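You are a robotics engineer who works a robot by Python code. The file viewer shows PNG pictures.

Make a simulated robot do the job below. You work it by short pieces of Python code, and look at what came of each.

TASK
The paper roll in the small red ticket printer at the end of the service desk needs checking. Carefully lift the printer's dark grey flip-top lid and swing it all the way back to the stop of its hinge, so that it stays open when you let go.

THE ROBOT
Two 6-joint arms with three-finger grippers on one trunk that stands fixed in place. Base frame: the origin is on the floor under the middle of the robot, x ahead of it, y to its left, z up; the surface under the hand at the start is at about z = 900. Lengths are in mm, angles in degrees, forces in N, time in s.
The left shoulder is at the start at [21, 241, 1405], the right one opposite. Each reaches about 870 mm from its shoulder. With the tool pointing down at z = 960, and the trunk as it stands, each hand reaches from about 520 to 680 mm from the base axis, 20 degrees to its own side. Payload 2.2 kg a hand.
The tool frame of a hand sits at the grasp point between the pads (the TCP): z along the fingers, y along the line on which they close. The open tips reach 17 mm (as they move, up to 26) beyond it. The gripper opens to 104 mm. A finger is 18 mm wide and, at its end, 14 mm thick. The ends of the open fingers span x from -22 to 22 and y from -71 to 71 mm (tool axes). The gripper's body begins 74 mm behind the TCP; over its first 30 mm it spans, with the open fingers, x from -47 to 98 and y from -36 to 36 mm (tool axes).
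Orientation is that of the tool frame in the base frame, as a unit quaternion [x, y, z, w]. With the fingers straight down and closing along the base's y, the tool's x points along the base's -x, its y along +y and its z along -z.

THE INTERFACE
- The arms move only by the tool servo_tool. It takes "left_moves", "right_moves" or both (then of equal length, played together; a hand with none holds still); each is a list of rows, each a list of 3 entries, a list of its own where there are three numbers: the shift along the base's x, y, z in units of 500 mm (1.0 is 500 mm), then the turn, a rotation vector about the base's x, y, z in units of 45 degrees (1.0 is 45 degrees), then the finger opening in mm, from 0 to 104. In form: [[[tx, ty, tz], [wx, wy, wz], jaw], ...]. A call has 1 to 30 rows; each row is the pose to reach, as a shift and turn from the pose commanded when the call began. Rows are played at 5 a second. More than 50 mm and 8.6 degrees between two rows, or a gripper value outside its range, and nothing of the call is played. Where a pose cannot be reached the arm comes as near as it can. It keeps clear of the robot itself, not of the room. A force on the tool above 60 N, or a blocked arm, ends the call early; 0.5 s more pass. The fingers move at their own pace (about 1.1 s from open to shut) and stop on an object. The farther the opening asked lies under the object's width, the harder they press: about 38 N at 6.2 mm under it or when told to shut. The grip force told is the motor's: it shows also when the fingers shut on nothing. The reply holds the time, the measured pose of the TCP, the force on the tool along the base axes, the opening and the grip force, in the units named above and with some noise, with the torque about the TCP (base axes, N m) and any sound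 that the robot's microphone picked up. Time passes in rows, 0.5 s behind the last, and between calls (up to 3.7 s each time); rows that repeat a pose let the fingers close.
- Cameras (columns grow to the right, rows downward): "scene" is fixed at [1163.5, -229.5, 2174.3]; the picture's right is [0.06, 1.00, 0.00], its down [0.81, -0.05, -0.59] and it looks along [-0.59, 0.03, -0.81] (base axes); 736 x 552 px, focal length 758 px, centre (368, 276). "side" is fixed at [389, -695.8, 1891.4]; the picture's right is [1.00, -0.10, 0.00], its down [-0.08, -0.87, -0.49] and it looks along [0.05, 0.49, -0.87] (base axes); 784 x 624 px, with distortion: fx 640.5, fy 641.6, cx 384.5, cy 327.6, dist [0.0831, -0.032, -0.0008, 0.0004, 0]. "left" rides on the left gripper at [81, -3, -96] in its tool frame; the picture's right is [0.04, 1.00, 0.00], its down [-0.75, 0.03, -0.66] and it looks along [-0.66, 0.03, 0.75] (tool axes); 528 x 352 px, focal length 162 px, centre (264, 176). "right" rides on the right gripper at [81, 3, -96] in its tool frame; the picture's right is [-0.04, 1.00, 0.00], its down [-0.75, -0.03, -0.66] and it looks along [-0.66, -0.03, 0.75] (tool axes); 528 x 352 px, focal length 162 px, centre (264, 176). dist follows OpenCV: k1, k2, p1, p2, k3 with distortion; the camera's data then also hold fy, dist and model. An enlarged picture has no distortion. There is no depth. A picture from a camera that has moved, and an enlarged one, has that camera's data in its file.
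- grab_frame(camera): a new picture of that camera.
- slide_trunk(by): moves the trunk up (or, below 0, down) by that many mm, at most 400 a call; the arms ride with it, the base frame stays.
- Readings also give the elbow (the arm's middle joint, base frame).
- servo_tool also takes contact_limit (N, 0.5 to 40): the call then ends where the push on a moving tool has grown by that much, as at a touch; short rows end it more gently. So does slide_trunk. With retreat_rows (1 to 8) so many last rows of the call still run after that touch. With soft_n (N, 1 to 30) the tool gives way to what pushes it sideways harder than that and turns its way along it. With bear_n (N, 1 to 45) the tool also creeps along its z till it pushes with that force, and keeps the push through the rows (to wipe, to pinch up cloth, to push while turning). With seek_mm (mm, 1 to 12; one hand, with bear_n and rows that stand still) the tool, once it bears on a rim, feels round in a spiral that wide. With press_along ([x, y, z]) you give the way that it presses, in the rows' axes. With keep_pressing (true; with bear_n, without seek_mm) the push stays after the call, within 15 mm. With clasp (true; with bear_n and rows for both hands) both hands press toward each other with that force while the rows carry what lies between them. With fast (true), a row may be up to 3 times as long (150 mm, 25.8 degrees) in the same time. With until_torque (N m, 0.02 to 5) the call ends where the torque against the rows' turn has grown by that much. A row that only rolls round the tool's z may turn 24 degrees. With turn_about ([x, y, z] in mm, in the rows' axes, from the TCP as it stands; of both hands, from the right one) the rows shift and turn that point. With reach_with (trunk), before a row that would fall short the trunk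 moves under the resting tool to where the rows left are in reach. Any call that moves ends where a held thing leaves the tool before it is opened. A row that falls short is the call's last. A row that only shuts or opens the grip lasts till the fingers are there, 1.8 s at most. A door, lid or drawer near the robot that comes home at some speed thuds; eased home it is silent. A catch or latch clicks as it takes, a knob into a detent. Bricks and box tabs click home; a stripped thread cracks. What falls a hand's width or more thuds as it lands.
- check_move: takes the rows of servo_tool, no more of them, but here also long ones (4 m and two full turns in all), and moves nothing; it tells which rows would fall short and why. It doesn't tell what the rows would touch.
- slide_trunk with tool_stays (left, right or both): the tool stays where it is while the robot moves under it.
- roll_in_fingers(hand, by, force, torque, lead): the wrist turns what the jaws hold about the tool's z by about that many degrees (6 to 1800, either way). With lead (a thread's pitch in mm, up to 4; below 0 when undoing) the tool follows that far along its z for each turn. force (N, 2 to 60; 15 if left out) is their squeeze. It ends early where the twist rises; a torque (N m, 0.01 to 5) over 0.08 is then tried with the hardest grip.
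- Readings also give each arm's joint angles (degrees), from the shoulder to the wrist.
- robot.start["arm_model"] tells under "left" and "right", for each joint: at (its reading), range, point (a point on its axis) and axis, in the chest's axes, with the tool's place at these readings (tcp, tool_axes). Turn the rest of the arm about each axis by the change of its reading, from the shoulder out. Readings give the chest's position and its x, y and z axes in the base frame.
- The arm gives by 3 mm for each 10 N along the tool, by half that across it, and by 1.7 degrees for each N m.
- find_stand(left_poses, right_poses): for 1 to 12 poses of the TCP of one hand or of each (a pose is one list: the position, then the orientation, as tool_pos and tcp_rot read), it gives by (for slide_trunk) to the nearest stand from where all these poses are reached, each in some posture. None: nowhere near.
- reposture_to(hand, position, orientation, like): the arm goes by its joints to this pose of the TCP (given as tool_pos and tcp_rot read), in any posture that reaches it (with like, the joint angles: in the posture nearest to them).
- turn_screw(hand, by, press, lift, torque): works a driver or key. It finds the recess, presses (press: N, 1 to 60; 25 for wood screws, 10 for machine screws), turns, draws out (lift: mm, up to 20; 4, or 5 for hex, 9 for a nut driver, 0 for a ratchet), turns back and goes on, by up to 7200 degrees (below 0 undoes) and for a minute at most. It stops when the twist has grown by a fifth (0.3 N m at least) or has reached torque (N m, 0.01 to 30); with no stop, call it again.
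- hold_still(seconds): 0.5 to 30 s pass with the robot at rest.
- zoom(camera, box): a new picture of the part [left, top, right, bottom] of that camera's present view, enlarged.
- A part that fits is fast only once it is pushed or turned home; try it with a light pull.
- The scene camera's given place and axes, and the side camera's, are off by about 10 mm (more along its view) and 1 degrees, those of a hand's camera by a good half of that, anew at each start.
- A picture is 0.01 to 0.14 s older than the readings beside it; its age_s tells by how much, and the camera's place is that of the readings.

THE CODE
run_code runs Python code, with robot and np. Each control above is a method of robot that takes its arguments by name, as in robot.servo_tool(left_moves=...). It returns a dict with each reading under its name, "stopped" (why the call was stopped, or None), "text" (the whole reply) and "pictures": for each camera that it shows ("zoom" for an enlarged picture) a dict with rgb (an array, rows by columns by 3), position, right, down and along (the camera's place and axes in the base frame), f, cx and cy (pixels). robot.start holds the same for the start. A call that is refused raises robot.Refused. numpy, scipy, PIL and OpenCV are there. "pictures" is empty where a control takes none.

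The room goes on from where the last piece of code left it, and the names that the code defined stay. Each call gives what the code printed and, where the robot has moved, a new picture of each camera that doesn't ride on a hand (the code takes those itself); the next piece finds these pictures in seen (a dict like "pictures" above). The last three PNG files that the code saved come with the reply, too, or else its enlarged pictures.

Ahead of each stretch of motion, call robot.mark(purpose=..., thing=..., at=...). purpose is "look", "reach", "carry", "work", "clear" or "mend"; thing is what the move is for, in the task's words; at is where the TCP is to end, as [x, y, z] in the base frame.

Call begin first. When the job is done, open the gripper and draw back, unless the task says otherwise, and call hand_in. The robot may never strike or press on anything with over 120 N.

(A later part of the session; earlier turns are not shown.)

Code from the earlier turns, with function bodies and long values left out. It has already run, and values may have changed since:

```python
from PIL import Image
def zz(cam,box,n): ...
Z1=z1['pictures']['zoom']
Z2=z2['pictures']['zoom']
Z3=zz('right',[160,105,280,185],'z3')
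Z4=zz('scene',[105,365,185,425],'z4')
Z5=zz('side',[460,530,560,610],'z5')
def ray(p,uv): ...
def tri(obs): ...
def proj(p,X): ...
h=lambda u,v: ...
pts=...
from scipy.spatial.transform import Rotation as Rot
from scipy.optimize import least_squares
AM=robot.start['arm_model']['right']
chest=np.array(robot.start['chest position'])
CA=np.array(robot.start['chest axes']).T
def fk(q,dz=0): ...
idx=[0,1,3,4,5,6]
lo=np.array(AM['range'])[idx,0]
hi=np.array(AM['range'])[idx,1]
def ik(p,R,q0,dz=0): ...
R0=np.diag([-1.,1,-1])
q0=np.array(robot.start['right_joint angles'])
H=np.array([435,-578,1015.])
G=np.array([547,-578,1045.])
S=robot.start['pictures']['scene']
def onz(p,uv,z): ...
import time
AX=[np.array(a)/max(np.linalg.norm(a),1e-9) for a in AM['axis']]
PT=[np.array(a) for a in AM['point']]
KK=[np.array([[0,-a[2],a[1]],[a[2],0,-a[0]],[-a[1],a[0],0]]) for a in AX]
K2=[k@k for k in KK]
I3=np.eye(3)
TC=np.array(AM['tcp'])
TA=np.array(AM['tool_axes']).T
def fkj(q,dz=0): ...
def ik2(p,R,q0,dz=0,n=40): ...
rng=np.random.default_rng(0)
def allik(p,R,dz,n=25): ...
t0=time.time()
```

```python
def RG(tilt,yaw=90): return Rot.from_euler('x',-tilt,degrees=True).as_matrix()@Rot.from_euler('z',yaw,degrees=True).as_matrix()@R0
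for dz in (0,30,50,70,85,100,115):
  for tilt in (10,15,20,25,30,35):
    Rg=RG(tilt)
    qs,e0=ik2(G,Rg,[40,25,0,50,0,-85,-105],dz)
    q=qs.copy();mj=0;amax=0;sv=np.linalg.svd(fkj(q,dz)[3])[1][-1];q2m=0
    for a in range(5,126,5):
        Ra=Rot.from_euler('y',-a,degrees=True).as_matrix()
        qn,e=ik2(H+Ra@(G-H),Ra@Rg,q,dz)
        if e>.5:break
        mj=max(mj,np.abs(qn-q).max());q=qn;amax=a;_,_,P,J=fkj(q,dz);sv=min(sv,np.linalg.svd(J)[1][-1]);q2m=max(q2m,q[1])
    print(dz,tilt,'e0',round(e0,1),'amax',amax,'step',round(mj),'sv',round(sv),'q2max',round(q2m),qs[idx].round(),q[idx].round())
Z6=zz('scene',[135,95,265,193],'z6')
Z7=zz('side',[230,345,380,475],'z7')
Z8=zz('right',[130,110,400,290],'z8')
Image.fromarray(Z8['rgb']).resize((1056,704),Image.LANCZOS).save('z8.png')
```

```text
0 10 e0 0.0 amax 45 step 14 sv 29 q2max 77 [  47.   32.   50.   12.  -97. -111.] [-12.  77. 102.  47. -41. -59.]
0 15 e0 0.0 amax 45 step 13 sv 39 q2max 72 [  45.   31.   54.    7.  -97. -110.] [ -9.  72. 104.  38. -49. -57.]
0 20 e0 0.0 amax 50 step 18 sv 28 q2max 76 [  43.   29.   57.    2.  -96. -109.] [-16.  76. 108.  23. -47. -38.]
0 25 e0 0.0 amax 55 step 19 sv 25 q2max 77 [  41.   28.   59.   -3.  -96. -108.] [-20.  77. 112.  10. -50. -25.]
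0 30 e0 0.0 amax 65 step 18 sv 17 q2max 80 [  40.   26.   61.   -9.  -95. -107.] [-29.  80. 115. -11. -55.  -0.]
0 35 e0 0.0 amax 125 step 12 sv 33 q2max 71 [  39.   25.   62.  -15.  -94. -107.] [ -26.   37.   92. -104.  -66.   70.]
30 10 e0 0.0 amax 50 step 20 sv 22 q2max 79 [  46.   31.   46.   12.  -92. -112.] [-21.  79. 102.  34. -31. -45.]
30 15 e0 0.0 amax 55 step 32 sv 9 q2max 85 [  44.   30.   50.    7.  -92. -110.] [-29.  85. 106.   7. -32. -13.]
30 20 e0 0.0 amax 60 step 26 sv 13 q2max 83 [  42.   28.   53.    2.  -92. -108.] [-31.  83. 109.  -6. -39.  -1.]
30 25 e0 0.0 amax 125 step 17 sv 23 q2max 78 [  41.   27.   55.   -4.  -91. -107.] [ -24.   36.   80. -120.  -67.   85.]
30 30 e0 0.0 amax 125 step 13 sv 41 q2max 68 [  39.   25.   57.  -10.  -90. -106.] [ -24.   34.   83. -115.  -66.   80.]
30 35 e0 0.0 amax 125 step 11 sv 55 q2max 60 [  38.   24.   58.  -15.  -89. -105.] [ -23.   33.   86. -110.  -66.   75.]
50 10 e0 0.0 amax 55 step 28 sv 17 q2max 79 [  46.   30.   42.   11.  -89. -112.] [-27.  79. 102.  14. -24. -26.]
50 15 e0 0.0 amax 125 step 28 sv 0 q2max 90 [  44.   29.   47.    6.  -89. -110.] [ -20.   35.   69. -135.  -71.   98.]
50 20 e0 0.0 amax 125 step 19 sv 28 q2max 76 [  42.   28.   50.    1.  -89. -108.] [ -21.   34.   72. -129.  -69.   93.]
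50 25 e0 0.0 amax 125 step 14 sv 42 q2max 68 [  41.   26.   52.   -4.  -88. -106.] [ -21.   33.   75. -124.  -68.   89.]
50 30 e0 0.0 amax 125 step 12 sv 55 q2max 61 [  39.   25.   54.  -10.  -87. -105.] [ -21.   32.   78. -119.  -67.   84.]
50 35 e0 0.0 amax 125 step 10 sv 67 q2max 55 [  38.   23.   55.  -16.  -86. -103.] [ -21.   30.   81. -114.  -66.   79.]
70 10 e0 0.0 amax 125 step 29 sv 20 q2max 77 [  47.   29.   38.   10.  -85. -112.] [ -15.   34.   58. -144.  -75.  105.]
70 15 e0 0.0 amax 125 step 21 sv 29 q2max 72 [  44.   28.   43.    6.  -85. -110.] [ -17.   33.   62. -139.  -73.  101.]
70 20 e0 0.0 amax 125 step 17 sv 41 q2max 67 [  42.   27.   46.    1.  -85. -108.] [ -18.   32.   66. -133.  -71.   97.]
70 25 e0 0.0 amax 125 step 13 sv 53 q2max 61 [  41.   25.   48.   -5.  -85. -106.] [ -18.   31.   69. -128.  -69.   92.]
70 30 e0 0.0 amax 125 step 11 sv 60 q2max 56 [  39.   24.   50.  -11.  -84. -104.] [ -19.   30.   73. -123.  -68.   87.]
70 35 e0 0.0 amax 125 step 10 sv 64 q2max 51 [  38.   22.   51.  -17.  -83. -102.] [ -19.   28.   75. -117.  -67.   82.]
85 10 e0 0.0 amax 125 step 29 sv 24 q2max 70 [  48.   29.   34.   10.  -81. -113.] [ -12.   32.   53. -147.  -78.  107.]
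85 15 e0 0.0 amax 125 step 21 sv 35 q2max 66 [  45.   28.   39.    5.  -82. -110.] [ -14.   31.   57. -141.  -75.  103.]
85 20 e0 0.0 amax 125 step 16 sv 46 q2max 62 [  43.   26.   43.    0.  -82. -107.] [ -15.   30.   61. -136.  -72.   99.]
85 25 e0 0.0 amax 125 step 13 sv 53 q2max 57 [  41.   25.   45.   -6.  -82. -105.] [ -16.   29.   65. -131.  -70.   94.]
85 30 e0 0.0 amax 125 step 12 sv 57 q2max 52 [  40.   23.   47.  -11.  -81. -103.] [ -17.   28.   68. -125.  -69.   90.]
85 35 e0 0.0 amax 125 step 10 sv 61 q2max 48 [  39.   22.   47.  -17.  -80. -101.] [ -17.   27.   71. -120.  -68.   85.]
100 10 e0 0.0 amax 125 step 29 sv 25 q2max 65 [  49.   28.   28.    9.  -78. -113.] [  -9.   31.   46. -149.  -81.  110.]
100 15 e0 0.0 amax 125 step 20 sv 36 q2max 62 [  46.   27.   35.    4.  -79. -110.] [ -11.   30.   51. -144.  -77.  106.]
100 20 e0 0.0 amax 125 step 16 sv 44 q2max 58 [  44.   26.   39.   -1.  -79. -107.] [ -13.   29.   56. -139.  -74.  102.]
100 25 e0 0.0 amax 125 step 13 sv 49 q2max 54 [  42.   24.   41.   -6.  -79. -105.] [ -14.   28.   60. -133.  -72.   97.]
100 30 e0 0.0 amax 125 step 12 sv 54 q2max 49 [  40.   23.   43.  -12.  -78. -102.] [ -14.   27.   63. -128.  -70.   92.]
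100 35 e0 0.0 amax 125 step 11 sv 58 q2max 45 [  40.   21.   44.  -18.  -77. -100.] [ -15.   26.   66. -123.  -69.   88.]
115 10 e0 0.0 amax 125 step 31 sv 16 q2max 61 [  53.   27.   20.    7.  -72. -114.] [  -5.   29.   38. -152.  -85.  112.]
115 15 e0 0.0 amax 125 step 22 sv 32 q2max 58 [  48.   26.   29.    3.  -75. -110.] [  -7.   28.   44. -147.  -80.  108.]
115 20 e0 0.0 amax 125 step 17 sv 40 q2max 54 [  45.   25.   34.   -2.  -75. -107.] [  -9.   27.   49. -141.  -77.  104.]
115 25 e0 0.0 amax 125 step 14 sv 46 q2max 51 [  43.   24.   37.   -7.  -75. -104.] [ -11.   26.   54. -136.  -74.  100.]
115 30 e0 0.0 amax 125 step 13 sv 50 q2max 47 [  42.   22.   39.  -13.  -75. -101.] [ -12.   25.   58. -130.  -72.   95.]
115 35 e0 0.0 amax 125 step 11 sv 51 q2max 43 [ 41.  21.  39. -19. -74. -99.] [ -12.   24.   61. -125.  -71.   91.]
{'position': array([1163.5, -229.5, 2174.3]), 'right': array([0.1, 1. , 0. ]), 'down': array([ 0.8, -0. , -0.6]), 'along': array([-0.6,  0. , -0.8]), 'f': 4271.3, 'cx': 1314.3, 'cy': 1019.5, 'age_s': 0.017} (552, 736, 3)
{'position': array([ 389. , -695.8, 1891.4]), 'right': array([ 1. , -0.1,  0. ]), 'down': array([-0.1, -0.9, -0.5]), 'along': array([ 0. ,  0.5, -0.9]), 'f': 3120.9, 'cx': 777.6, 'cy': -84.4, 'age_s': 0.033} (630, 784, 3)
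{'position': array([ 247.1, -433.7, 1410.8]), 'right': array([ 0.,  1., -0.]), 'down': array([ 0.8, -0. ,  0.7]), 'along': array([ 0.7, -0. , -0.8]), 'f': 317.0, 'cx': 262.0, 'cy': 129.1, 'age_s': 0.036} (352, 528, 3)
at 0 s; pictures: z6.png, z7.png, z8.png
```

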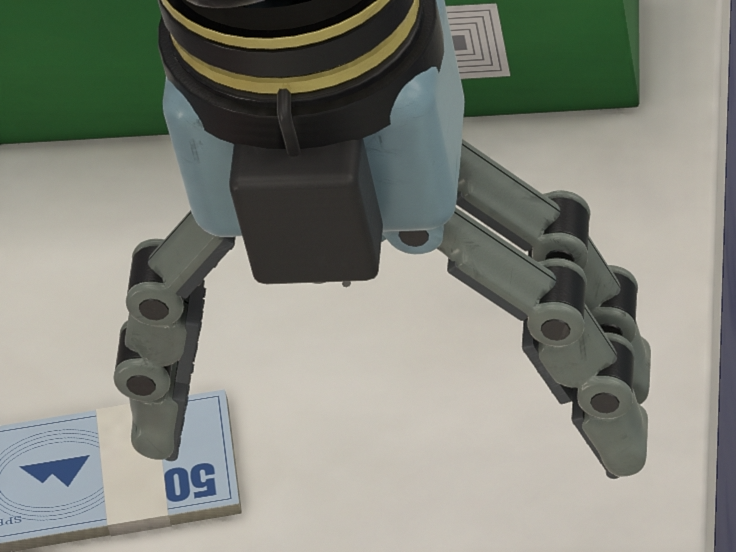

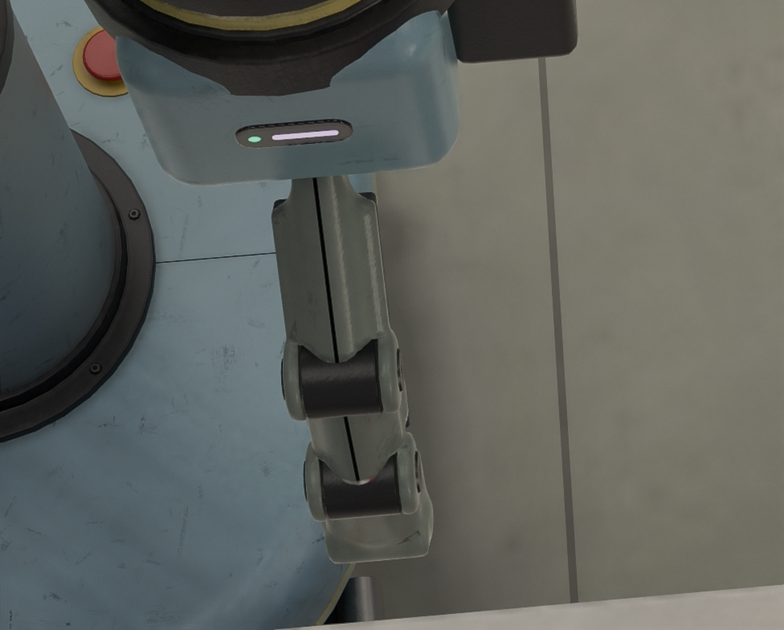

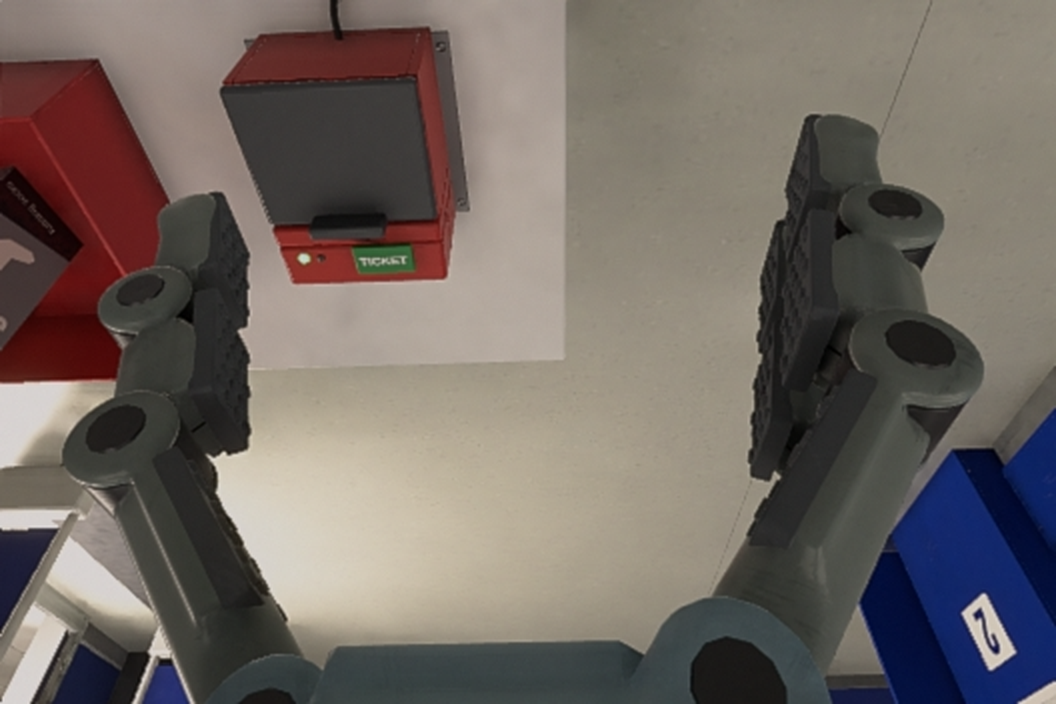

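```python
T0=np.array(robot.start['right_tool_pos'])
for n,d in dict(single_in_f=(9,-52,-17),single_out_f=(9,-66,-17),single_out_b=(-9,-66,-17),single_in_b=(-9,-52,-17),pair_in_f=(22,52,-17),pair_out_f=(22,66,-17),pair_in_b=(-22,52,-17),pair_out_b=(-22,66,-17)).items():
    print(n,proj(Z6,T0+d),proj(Z7,T0+d),2*proj(Z8,T0+d))
Rg=RG(20);G=np.array([546,-572,1047.]);PRE=G-75*Rg[:,2]
qp,e=ik2(PRE,Rg,[42,26,0,50,0,-85,-107],80);print(PRE,qp,e)
for s in np.linspace(0,1,11):
    p,R,P,J=fkj(q0+(qp-q0)*s,80);print(round(s,1),p,(R[:,2]*100).round(),P[2],P[4])
poses=[]
for a in (0,20,40,60,80,100,120):
    Ra=Rot.from_euler('y',-a,degrees=True).as_matrix()
    poses.append(list(H+Ra@(G-H))+list(Rot.from_matrix(Ra@Rg).as_quat()))
print(robot.find_stand(right_poses=poses)['text'])
```

```text
single_in_f [213.7 497.2] [402.3 506.5] [296.7 233.1]
single_out_f [162.9 499.3] [405.1 575.4] [235.7 235. ]
single_out_b [169.5 451.9] [312.4 584.2] [206.5 167.9]
single_in_b [219.8 449.8] [310.7 515. ] [272.8 165.6]
pair_in_f [587.8 516.3] [444.6  33.4] [748.7 262.3]
pair_out_f [638.6 514.2] [441.7 -24.1] [808.9 260.5]
pair_in_b [594.5 401.1] [237.8  51.2] [793.1  88.7]
pair_out_b [644.3 399.1] [237.   -6.6] [867.8  86. ]
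[ 546.  -546.3 1117.5] [  40.2   26.6    0.    61.8    1.   -98.9 -106.6] 0.00046110820828135495
0.0 [ 326.1 -435.6 1394.5] [   0.    0. -100.] [  32.9 -559.6 1613.9] [ 325.9 -435.5 1606.6]
0.1 [ 367.1 -480.2 1393.8] [ 15.  -3. -99.] [  35.3 -575.  1566.7] [ 335.1 -474.2 1603.4]
0.2 [ 401.2 -525.3 1387.3] [ 27.  -7. -96.] [  43.5 -583.  1518.7] [ 344.9 -510.9 1591.2]
0.3 [ 428.7 -567.8 1372.3] [ 34. -12. -93.] [  57.1 -583.4 1471.3] [ 356.9 -543.2 1570.4]
0.4 [ 451.  -603.8 1347.8] [ 37. -17. -91.] [  75.8 -576.3 1426.1] [ 372.3 -568.6 1541.6]
0.5 [ 469.5 -629.8 1314.2] [ 37. -21. -91.] [  98.9 -561.8 1384.6] [ 392.  -584.8 1506.4]
0.6 [ 485.9 -642.7 1273.6] [ 33. -25. -91.] [ 125.4 -540.2 1348. ] [ 416.5 -589.7 1466.9]
0.7 [ 501.3 -640.5 1229.6] [ 26. -28. -92.] [ 154.2 -512.  1317.3] [ 445.3 -581.8 1425.6]
0.8 [ 516.5 -623.  1186.3] [ 18. -30. -94.] [ 184.1 -477.8 1293.4] [ 477.7 -560.1 1385.1]
0.9 [ 531.4 -590.9 1147.7] [  9. -32. -94.] [ 213.8 -438.4 1276.8] [ 512.  -523.9 1348. ]
1.0 [ 546.  -546.3 1117.5] [  0. -34. -94.] [ 241.7 -394.7 1267.7] [ 546.1 -473.7 1316.8]
by: None
at 0 s; pictures: scene, side
```

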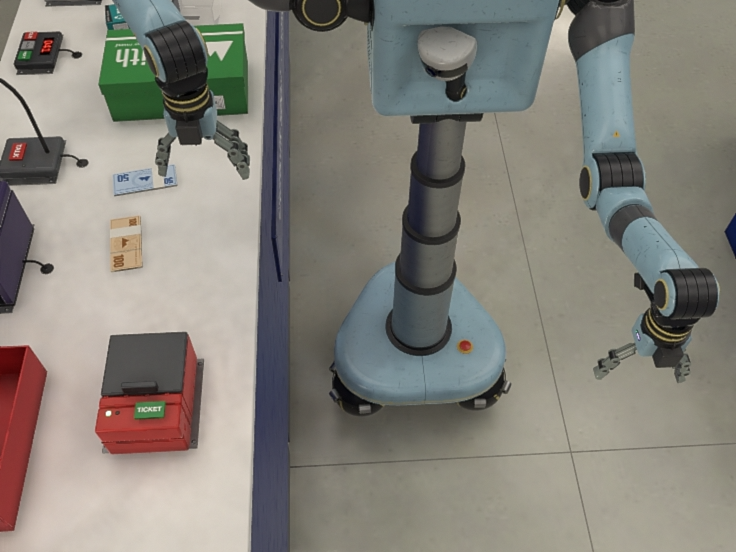

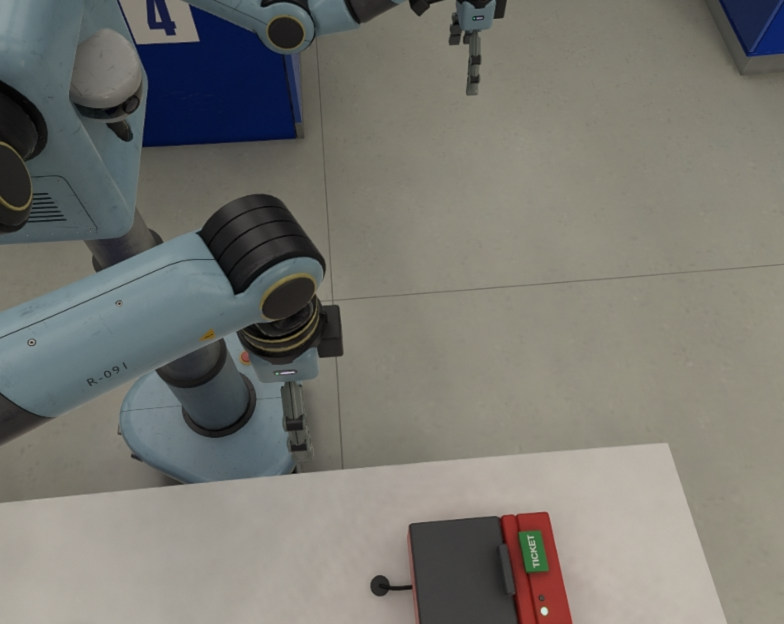

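```python
for tilt in (20,25,30):
    Rg=RG(tilt);poses=[]
    for a in (0,20,40,50,60,70,80,100,110,120):
        Ra=Rot.from_euler('y',-a,degrees=True).as_matrix()
        poses.append([float(x) for x in list(H+Ra@(G-H))+list(Rot.from_matrix(Ra@Rg).as_quat())])
        print(tilt,a,robot.find_stand(right_poses=poses[-1:])['text'],'| all',robot.find_stand(right_poses=poses)['text'])
```

```text
20 0 by: -100.0 | all by: -100.0
20 20 by: 0.0 | all by: -100.0
20 40 by: 0.0 | all by: -100.0
20 50 by: 0.0 | all by: 0.0
20 60 by: 100.0 | all by: None
20 70 by: 100.0 | all by: None
20 80 by: 100.0 | all by: None
20 100 by: 0.0 | all by: None
20 110 by: 0.0 | all by: None
20 120 by: 0.0 | all by: None
25 0 by: -100.0 | all by: -100.0
25 20 by: 0.0 | all by: -100.0
25 40 by: 0.0 | all by: -100.0
25 50 by: 0.0 | all by: 0.0
25 60 by: 100.0 | all by: None
25 70 by: 100.0 | all by: None
25 80 by: 100.0 | all by: None
25 100 by: 0.0 | all by: None
25 110 by: 0.0 | all by: None
25 120 by: 0.0 | all by: None
30 0 by: -100.0 | all by: -100.0
30 20 by: 0.0 | all by: -100.0
30 40 by: 0.0 | all by: -100.0
30 50 by: 0.0 | all by: 0.0
30 60 by: 0.0 | all by: 0.0
30 70 by: 0.0 | all by: 0.0
30 80 by: 0.0 | all by: 0.0
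30 100 by: 0.0 | all by: 0.0
30 110 by: 0.0 | all by: 0.0
30 120 by: 0.0 | all by: 0.0
at 0 s; pictures: scene, side
```

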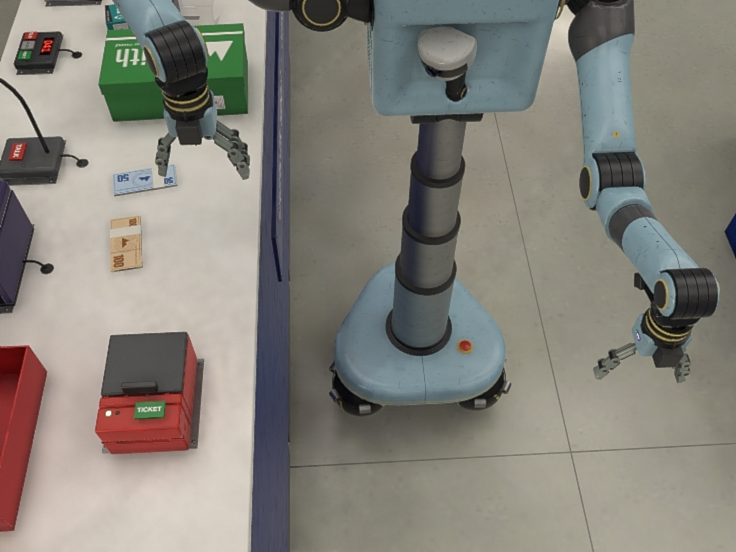

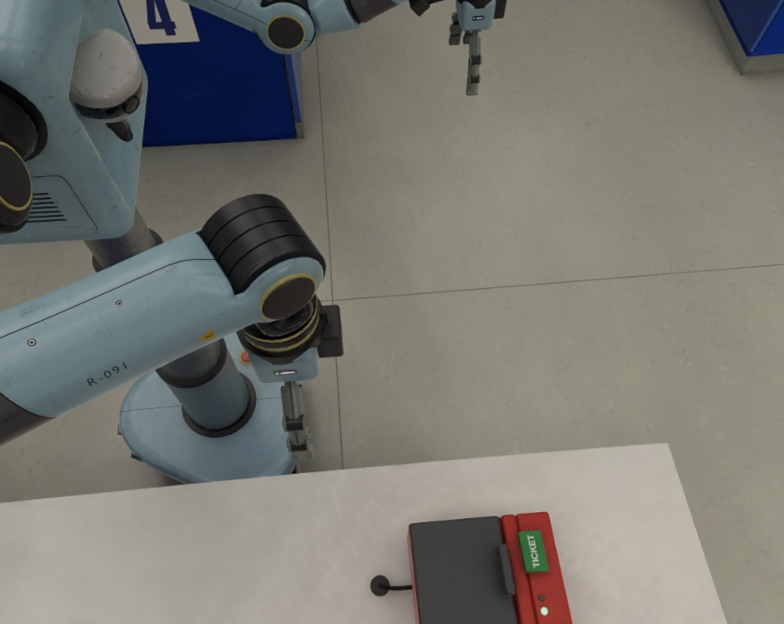

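```python
def row(p,R,pc,Rc,jaw):
    return [[float(x) for x in (np.array(p)-pc)/500],[float(x) for x in np.degrees(Rot.from_matrix(R@Rc.T).as_rotvec())/45],float(jaw)]
Rg=RG(22)
for a in (0,60,70):
    Ra=Rot.from_euler('y',-a,degrees=True).as_matrix()
    print(a,robot.check_move(right_moves=[row(H+Ra@(G-H)-[0,0,70],Ra@Rg,T0,R0,104)])['text'])
PRE=G-75*Rg[:,2]
qp,e=ik2(PRE,Rg,[42,26,0,50,0,-85,-107],70)
rows=[]
for s in np.linspace(0,1,17)[1:]:
    p,R,P,J=fkj(q0+(qp-q0)*s,0);rows.append(row(p,R,T0,R0,104))
for a in range(0,121,10):
    Ra=Rot.from_euler('y',-a,degrees=True).as_matrix()
    rows.append(row(H+Ra@(G-H)-[0,0,70],Ra@Rg,T0,R0,104))
print(robot.check_move(right_moves=rows)['text'])
```

```text
0 right hand would fall short: row 1 (row 1: joint 2 at its end (1 is at the shoulder); short by 124.0 mm and 27.0 degrees; another posture of the arm reaches the last pose; with reach_with the robot looks for a place from which the rows are in reach)
60 right hand would fall short: row 1 (row 1: the arm can't take that pose from this posture; short by 207.0 mm and 61.0 degrees; another posture of the arm reaches the last pose; with reach_with the robot looks for a place from which the rows are in reach)
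70 right hand would fall short: row 1 (row 1: the arm can't take that pose from this posture; short by 234.0 mm and 74.0 degrees; another posture of the arm reaches the last pose; with reach_with the robot looks for a place from which the rows are in reach)
every row is in reach
at 0 s; pictures: scene, side
```

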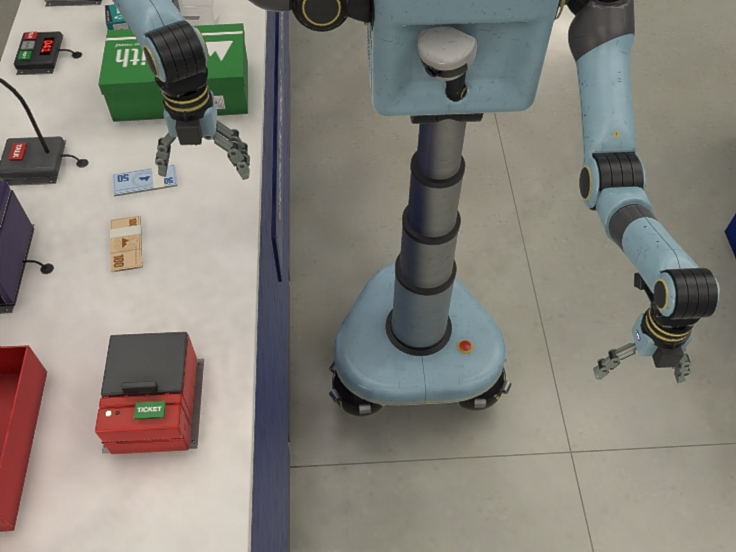

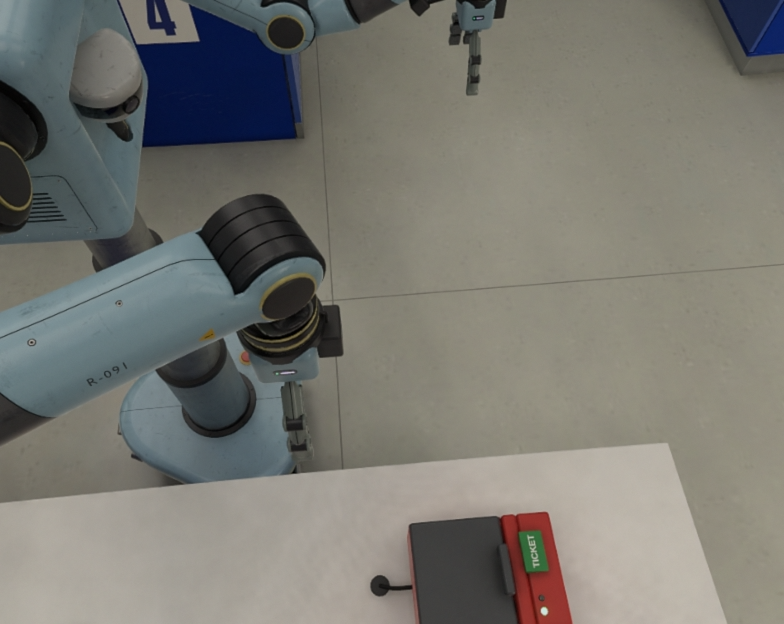

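```python
robot.mark(purpose='reach',thing="grip bar of the printer's dark grey lid",at=[float(x) for x in PRE])
r=robot.slide_trunk(by=70);print(r['text'])
RA=r;ZA=robot.zoom(camera='right',box=[170,90,275,160])['pictures']['zoom']
r=robot.reposture_to(hand='right',position=[float(x) for x in PRE],orientation=[float(x) for x in Rot.from_matrix(Rg).as_quat()],like=[float(x) for x in qp]);print(r['text'])
g=robot.grab_frame(camera='right');PB=g['pictures']['right'];print(g['text'])
Image.fromarray(PB['rgb']).resize((1056,704),Image.LANCZOS).save('r.png')
Image.fromarray(ZA['rgb']).resize((1056,704),Image.LANCZOS).save('za.png')
```

```text
t: 1.4
left_tool_pos: [614.8, 242.0, 1182.8]
left_tcp_rot: [0.0, 1.0, 0.0, -0.001]
left_force: [-0.2, -0.1, 0.0]
left_torque: [0.04, 0.0, 0.02]
left_opening: 103.9
left_finger_force: 0.0
left_joint angles: [53.1, 0.0, 0.0, 61.5, 0.0, -114.5, 0.0]
left_elbow: [312.4, 241.5, 1293.8]
right_tool_pos: [327.9, -435.6, 1383.8]
right_tcp_rot: [0.0, 1.0, 0.0, -0.001]
right_force: [0.2, 0.1, 0.1]
right_torque: [-0.02, 0.0, -0.01]
right_opening: 103.9
right_finger_force: 0.1
right_joint angles: [7.8, 112.6, 0.0, 120.1, 113.5, -85.8, 27.6]
right_elbow: [34.3, -558.2, 1608.2]
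trunk travel left (down, up): [-667.0, 75.0]
chest position: [0.8, -0.1, 1473.1]
chest axes: [[1.0, 0.0, -0.002], [0.0, 1.0, 0.0003], [0.002, -0.0003, 1.0]]
t: 4.8
left_tool_pos: [614.6, 241.8, 1183.4]
left_tcp_rot: [0.0, 1.0, 0.0, -0.001]
left_force: [0.0, 0.3, 0.1]
left_torque: [0.01, -0.02, 0.03]
left_opening: 103.9
left_finger_force: 0.1
left_joint angles: [53.1, 0.0, 0.0, 61.4, 0.0, -114.4, 0.0]
left_elbow: [313.3, 240.7, 1293.8]
right_tool_pos: [546.8, -544.3, 1115.2]
right_tcp_rot: [0.695, -0.693, 0.133, 0.135]
right_force: [0.3, 0.6, -0.9]
right_torque: [-0.02, 0.02, 0.01]
right_opening: 103.9
right_finger_force: 0.0
right_joint angles: [40.0, 25.9, 0.0, 63.3, -1.4, -99.8, -106.7]
right_elbow: [243.9, -392.3, 1258.0]
trunk travel left (down, up): [-667.0, 75.0]
chest position: [1.4, -0.6, 1475.2]
chest axes: [[1.0, 0.0, -0.0017], [0.0, 1.0, 0.0001], [0.0017, -0.0001, 1.0]]
taken
at 5 s; pictures: scene, side, r.png, za.png
```

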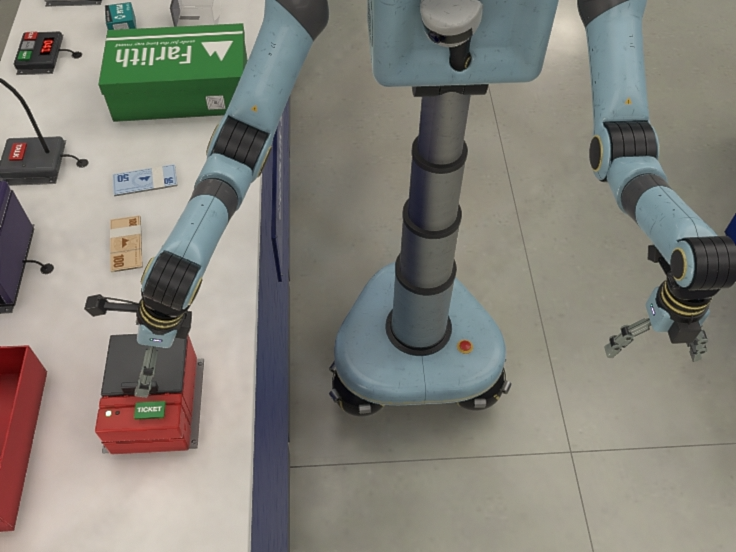

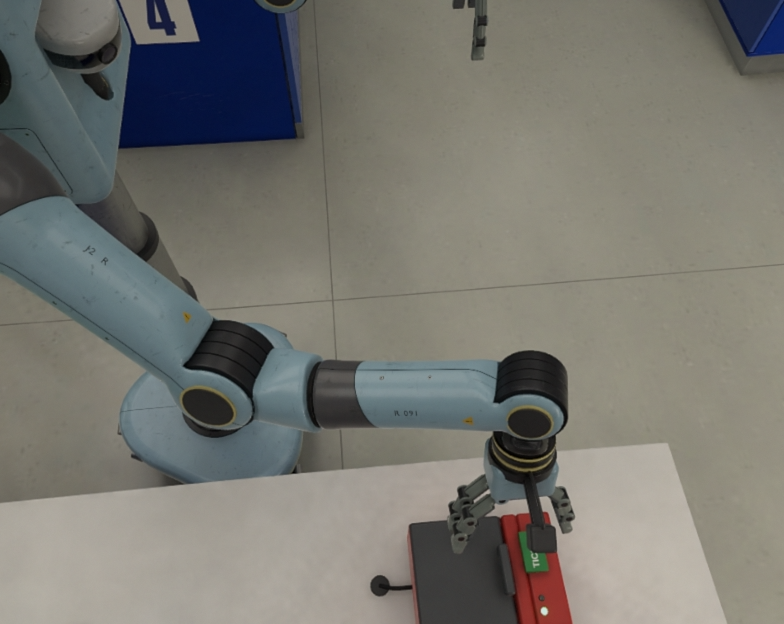

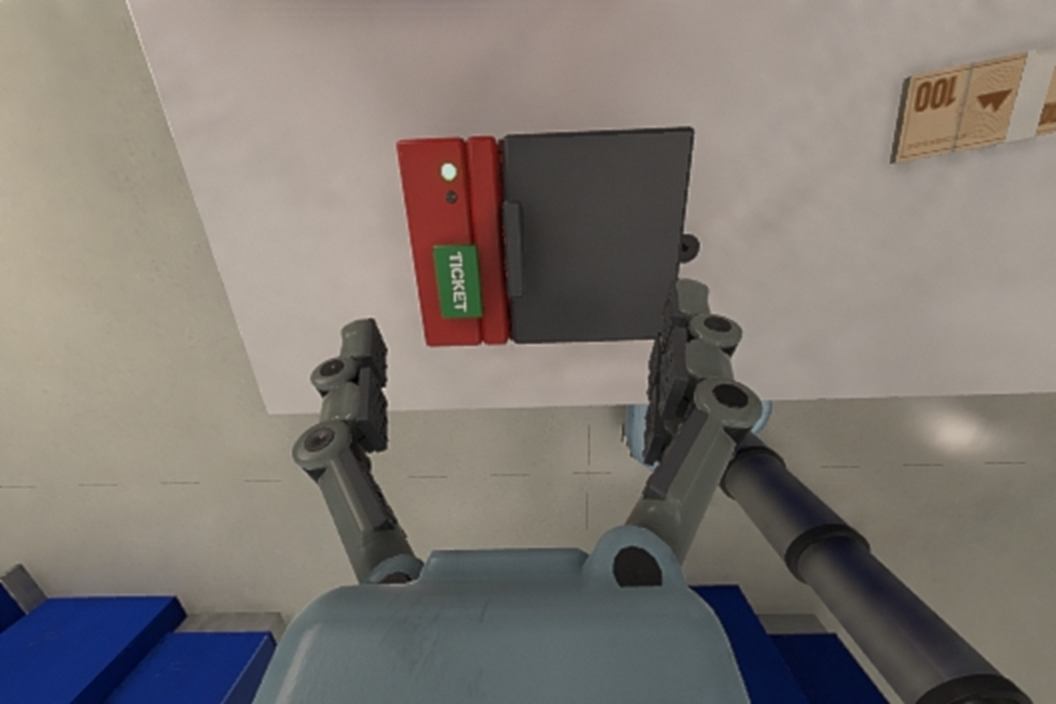

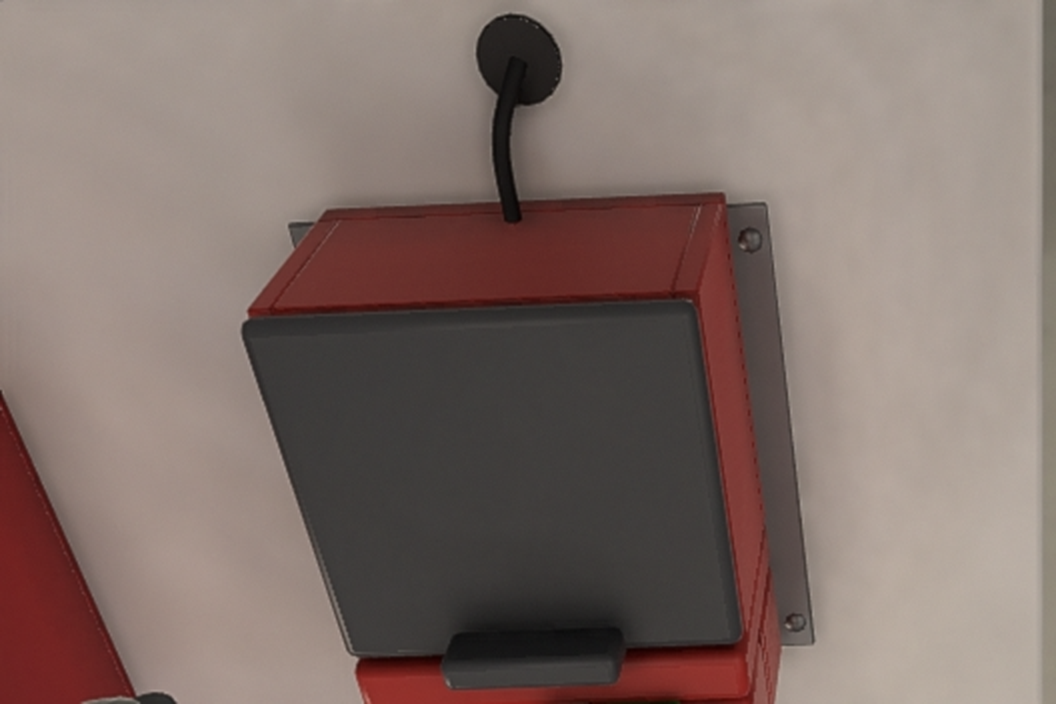

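```python
RB=r
np.set_printoptions(precision=3,suppress=True)
ZB=zz('right',[180,58,360,178],'zb');Image.fromarray(ZB['rgb']).resize((1056,704),Image.LANCZOS).save('zb.png')
ZC=zz('scene',[80,320,220,425],'zc')
ZD=zz('side',[430,470,600,606],'zd')
```

```text
{'position': array([ 544.2, -584.3, 1235.6]), 'right': array([-0.999,  0.036, -0.014]), 'down': array([0.03 , 0.944, 0.33 ]), 'along': array([ 0.025,  0.329, -0.944]), 'f': 475.6, 'cx': 246.4, 'cy': 346.1, 'age_s': 0.016} (352, 528, 3)
{'position': array([1163.5, -229.5, 2174.3]), 'right': array([0.056, 0.998, 0.   ]), 'down': array([ 0.809, -0.045, -0.586]), 'along': array([-0.585,  0.033, -0.81 ]), 'f': 3986.5, 'cx': 1514.1, 'cy': -231.3, 'age_s': 0.03} (552, 736, 3)
{'position': array([ 389. , -695.8, 1891.4]), 'right': array([ 0.995, -0.097,  0.   ]), 'down': array([-0.085, -0.867, -0.491]), 'along': array([ 0.048,  0.489, -0.871]), 'f': 2987.9, 'cx': -209.1, 'cy': -652.6, 'age_s': 0.045} (630, 784, 3)
at 5 s; pictures: zb.png, zc.png, zd.png
```

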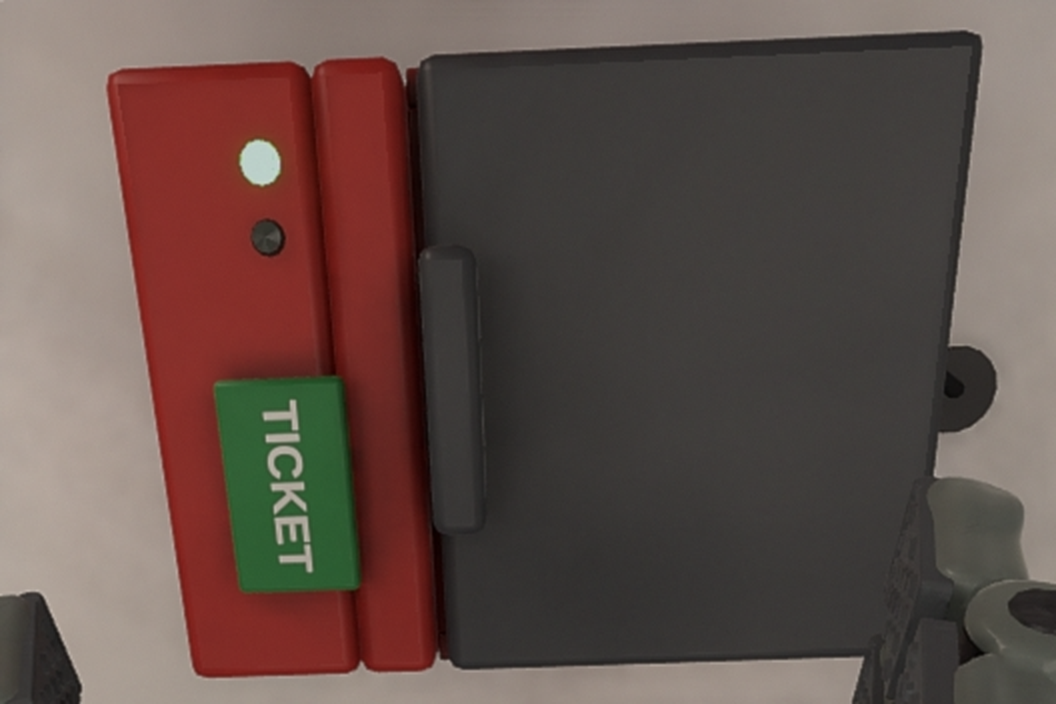

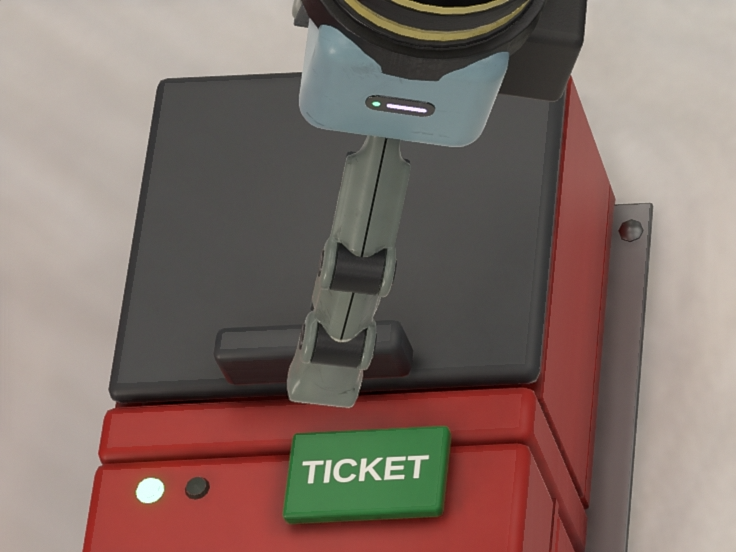

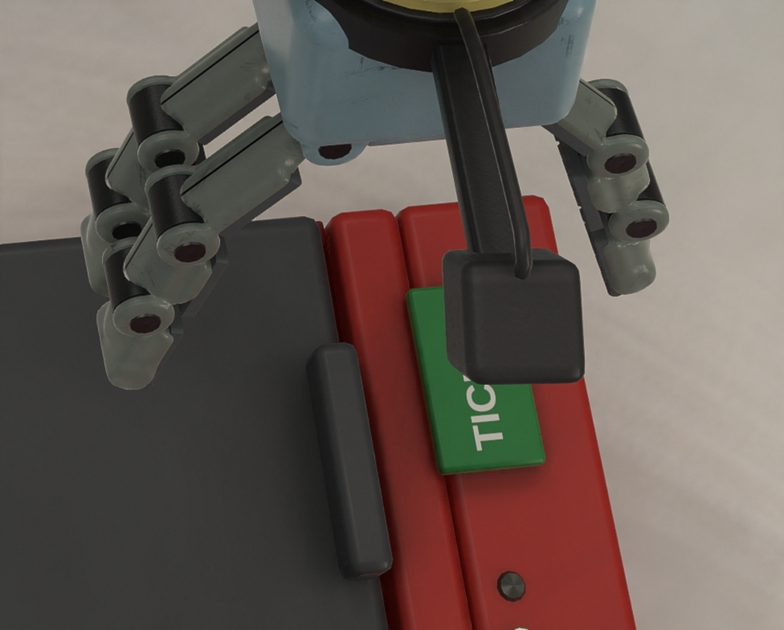

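```python
TB=np.array(RB['right_tool_pos']);RBm=Rot.from_quat(RB['right_tcp_rot']).as_matrix()
CT={id(Z1):0,id(Z4):0,id(Z6):0,id(ZC):0,id(Z2):1,id(Z5):1,id(Z7):1,id(ZD):1,id(Z3):2,id(Z8):2,id(ZA):2,id(ZB):2,id(PB):2}
W={k:list(v) for k,v in pts.items()}
for k,uv in {'led':(260,162),'knob':(267,238),'tk r-':(341,381),'tk r+':(357,588),'tk f+':(242,590),'tk f-':(216,385),'lid r-':(975,45),'lid f-':(426,66),'lid f+':(457,665),'bar r-':(469,254),'bar f-':(423,256),'bar r+':(480,527),'bar f+':(438,528)}.items(): W[k].append((ZB,h(*uv)))
for k,uv in {'lid r-':(244,333),'lid r+':(693,308),'lid f+':(739,640),'lid f-':(349,653),'screw r+':(750,240),'screw f+':(795,623),'plate r+':(766,202),'plate f+':(815,644)}.items(): W[k].append((ZA,h(*uv)))
W['grom']=[(ZA,h(519,60)),(ZB,h(953,389)),(Z2,(65.5,436))]
W['plate r-']=[(ZA,h(289,224)),(Z3,h(285,133))]
names=list(W);X0=np.array([tri(W[k])[0] for k in names])
# tool points: params a1,a2 (half widths), c (pair centre), y1,z1,y2,z2, base x,y,z, led x,y,z
tp0=np.array([9,9,13,62,-12,62,-38,22,25,-78,8,-36,-90.])
def tpts(t):
    a1,a2,c,y1,z1,y2,z2,bx,by,bz,lx,ly,lz=t
    return [((a1,-y1,z1),[(Z8,h(140,290),0),(ZD,(641,228),1)]),((a2,-y2,z2),[(Z8,h(116,429),0),(ZD,(620,162),1)]),
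     ((c+a1,y1,z1),[(Z8,h(895,204),0),(ZD,(145,323),1)]),((c+a2,y2,z2),[(Z8,h(920,344),0),(ZD,(189,251),1)]),
     ((bx,by,bz),[(Z8,h(796,683),0),(ZD,(335,149),1)]),((-bx,by,bz),[(Z6,(414,236),0)]),
     ((-a1,-y1,z1),[(Z6,(141,384),0)]),((-a2,-y2,z2),[(Z6,(153,309),0)]),
     ((-c-a1,y1,z1),[(Z6,(605,402),0)]),((-c-a2,y2,z2),[(Z6,(555,329),0)]),
     ((-c+a1,y1,z1),[(ZD,(126,230),1)]),((-c+a2,y2,z2),[(ZD,(171,158),1)]),
     ((lx,ly,lz),[(Z7,(255,139),0),(ZC,(376,104),1)])]
def cproj(p,X,e):
    Rc=np.array([p['right'],p['down'],p['along']]);v=Rot.from_rotvec(np.radians(e[3:])).apply(Rc@(X-p['position'])-e[:3])
    return np.array([p['cx']+p['f']*v[0]/v[2],p['cy']+p['f']*v[1]/v[2]]),v[2]
POSE=[(T0,R0),(TB,RBm)]
def res(x):
    E=x[:18].reshape(3,6);t=x[18:31];X=x[31:].reshape(-1,3);o=[]
    o+=list(E[0]/[10,10,20,1,1,1])+list(E[1]/[10,10,20,1,1,1])+list(E[2]/[5,5,8,.6,.6,.6])+list((t-tp0)/15)
    for k,Xk in zip(names,X):
        s=.5 if k in('led','knob') else .9
        for p,uv in W[k]:
            u,z=cproj(p,Xk,E[CT[id(p)]]);o+=list((u-uv)*z/p['f']/s)
    for tpnt,obs in tpts(t):
        for p,uv,i in obs:
            u,z=cproj(p,POSE[i][0]+POSE[i][1]@np.array(tpnt),E[CT[id(p)]]);o+=list((u-uv)*z/p['f']/(.3 if CT[id(p)]==2 else .7))
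    for grp in ('lid','tk','bar','screw','plate'):
        zs=np.array([Xk[2] for k,Xk in zip(names,X) if k.startswith(grp)]);o+=list((zs-zs.mean())/.5)
    return np.array(o)
sol=least_squares(res,np.r_[np.zeros(18),tp0,X0.ravel()])
np.set_printoptions(precision=1,suppress=True)
E=sol.x[:18].reshape(3,6);print(E,sol.x[18:31],np.sqrt(np.mean(sol.fun**2)),np.abs(sol.fun).max())
sd=np.sqrt(np.diag(np.linalg.inv(sol.jac.T@sol.jac)))[31:].reshape(-1,3)
XW=dict(zip(names,sol.x[31:].reshape(-1,3)))
for k,s in zip(names,sd):print(k,XW[k],s)
```

```text
[[ -5.9  -2.7 -12.3   0.6  -0.5   0.1]
 [ -8.6  -6.5  10.3   1.2  -0.2   0.5]
 [  3.1  -3.   -4.1   0.2  -0.3  -0.2]] [   9.3    9.3   12.7   63.2  -15.6   53.7  -44.3   25.4   24.8  -81.3
    7.5  -31.4 -101.1] 0.5911030013447136 2.487929503423799
lid r- [ 437.6 -647.6 1000.6] [0.6 1.3 3.9]
lid r+ [ 437.3 -511.5 1000.2] [0.6 1.  3.9]
lid f+ [ 556.1 -511.9 1000.3] [0.6 1.1 3.9]
lid f- [ 555.  -648.6 1000.5] [0.6 1.4 3.9]
led [ 592.3 -630.7 1002.3] [0.5 1.4 3.8]
knob [ 592.1 -615.5 1003.5] [0.5 1.3 3.8]
tk r- [ 577.6 -585.  1007.6] [0.6 1.3 3.8]
tk r+ [ 577.9 -535.8 1007.5] [0.6 1.2 3.8]
tk f+ [ 607.2 -536.1 1007.5] [0.7 1.2 3.8]
tk f- [ 606.8 -585.2 1007.5] [0.7 1.3 3.8]
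bar r- [ 546.1 -608.9 1022.4] [0.6 1.3 3.8]
bar r+ [ 546.8 -551.4 1022.4] [0.6 1.2 3.8]
bar f+ [ 556.2 -551.7 1022.5] [0.6 1.2 3.8]
bar f- [ 555.7 -608.9 1022.5] [0.6 1.3 3.8]
screw r+ [ 451.6 -503.3  905.7] [0.7 1.2 4.4]
screw f+ [ 609.4 -503.7  905.6] [0.9 1.4 4.4]
plate r+ [ 439.8 -496.5  903.5] [0.7 1.2 4.4]
plate f+ [ 621.6 -496.6  903.5] [0.9 1.4 4.4]
grom [ 390.9 -572.5  904.5] [0.7 1.3 4.5]
plate r- [ 439.9 -663.7  903.5] [0.9 1.8 4.5]
at 5 s; pictures: none, as the robot has not moved
```

```python
G=np.array([551.0,-573,1035.5]);H=np.array([439.,-580,996.])
def pose(r): return np.array(r['right_tool_pos']),Rot.from_quat(r['right_tcp_rot']).as_matrix()
def show(r): print('\n'.join(l for l in r['text'].split('\n') if not l.startswith(('left','chest axes'))),'| stopped:',r['stopped'])
rows=[]
for a in range(0,131,5):
    Ra=Rot.from_euler('y',-a,degrees=True).as_matrix()
    rows.append(row(H+Ra@(G-H),Ra@Rg,TB,Rg,24))
c=robot.check_move(right_moves=rows)['text'];print(c)
if 'every row' in c:
    robot.mark(purpose='reach',thing="grip bar of the printer's dark grey lid",at=[float(x) for x in G])
    rows=[row(TB+(G-TB)*s,Rg,TB,Rg,max(24,104-80*s/.4)) for s in np.linspace(0,1,18)[1:]]
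    r=robot.servo_tool(right_moves=rows,contact_limit=4);show(r);RC=r
    ZE=zz('right',[190,110,340,210],'ze');Image.fromarray(ZE['rgb']).resize((1056,704),Image.LANCZOS).save('ze.png')
    ZF=zz('scene',[90,340,210,430],'zf')
    ZG=zz('side',[440,500,580,612],'zg')
```

```text
every row is in reach
t: 9.3
right_tool_pos: [550.5, -573.2, 1037.2]
right_tcp_rot: [0.695, -0.693, 0.135, 0.136]
right_force: [-0.2, 0.8, 0.0]
right_torque: [-0.02, -0.01, -0.02]
right_opening: 23.6
right_finger_force: 0.2
right_joint angles: [42.2, 25.3, 0.0, 44.6, -2.7, -83.1, -106.4]
right_elbow: [250.4, -388.7, 1261.9]
right joints allow a turn about the tool's z of: [270.0, -60.0]
trunk travel left (down, up): [-667.0, 75.0]
chest position: [1.5, -0.6, 1475.2] | stopped: None
{'position': array([ 548.7, -612.7, 1155.3]), 'right': array([-1.,  0., -0.]), 'down': array([0. , 0.9, 0.3]), 'along': array([ 0. ,  0.3, -0.9]), 'f': 570.7, 'cx': 260.5, 'cy': 232.3, 'age_s': 0.017} (352, 528, 3)
{'position': array([1163.5, -229.5, 2174.3]), 'right': array([0.1, 1. , 0. ]), 'down': array([ 0.8, -0. , -0.6]), 'along': array([-0.6,  0. , -0.8]), 'f': 4650.9, 'cx': 1705.1, 'cy': -392.5, 'age_s': 0.031} (552, 736, 3)
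{'position': array([ 389. , -695.8, 1891.4]), 'right': array([ 1. , -0.1,  0. ]), 'down': array([-0.1, -0.9, -0.5]), 'along': array([ 0. ,  0.5, -0.9]), 'f': 3627.3, 'cx': -309.6, 'cy': -959.5, 'age_s': 0.046} (630, 784, 3)
at 9 s; pictures: scene, side, ze.png, zf.png, zg.png
```

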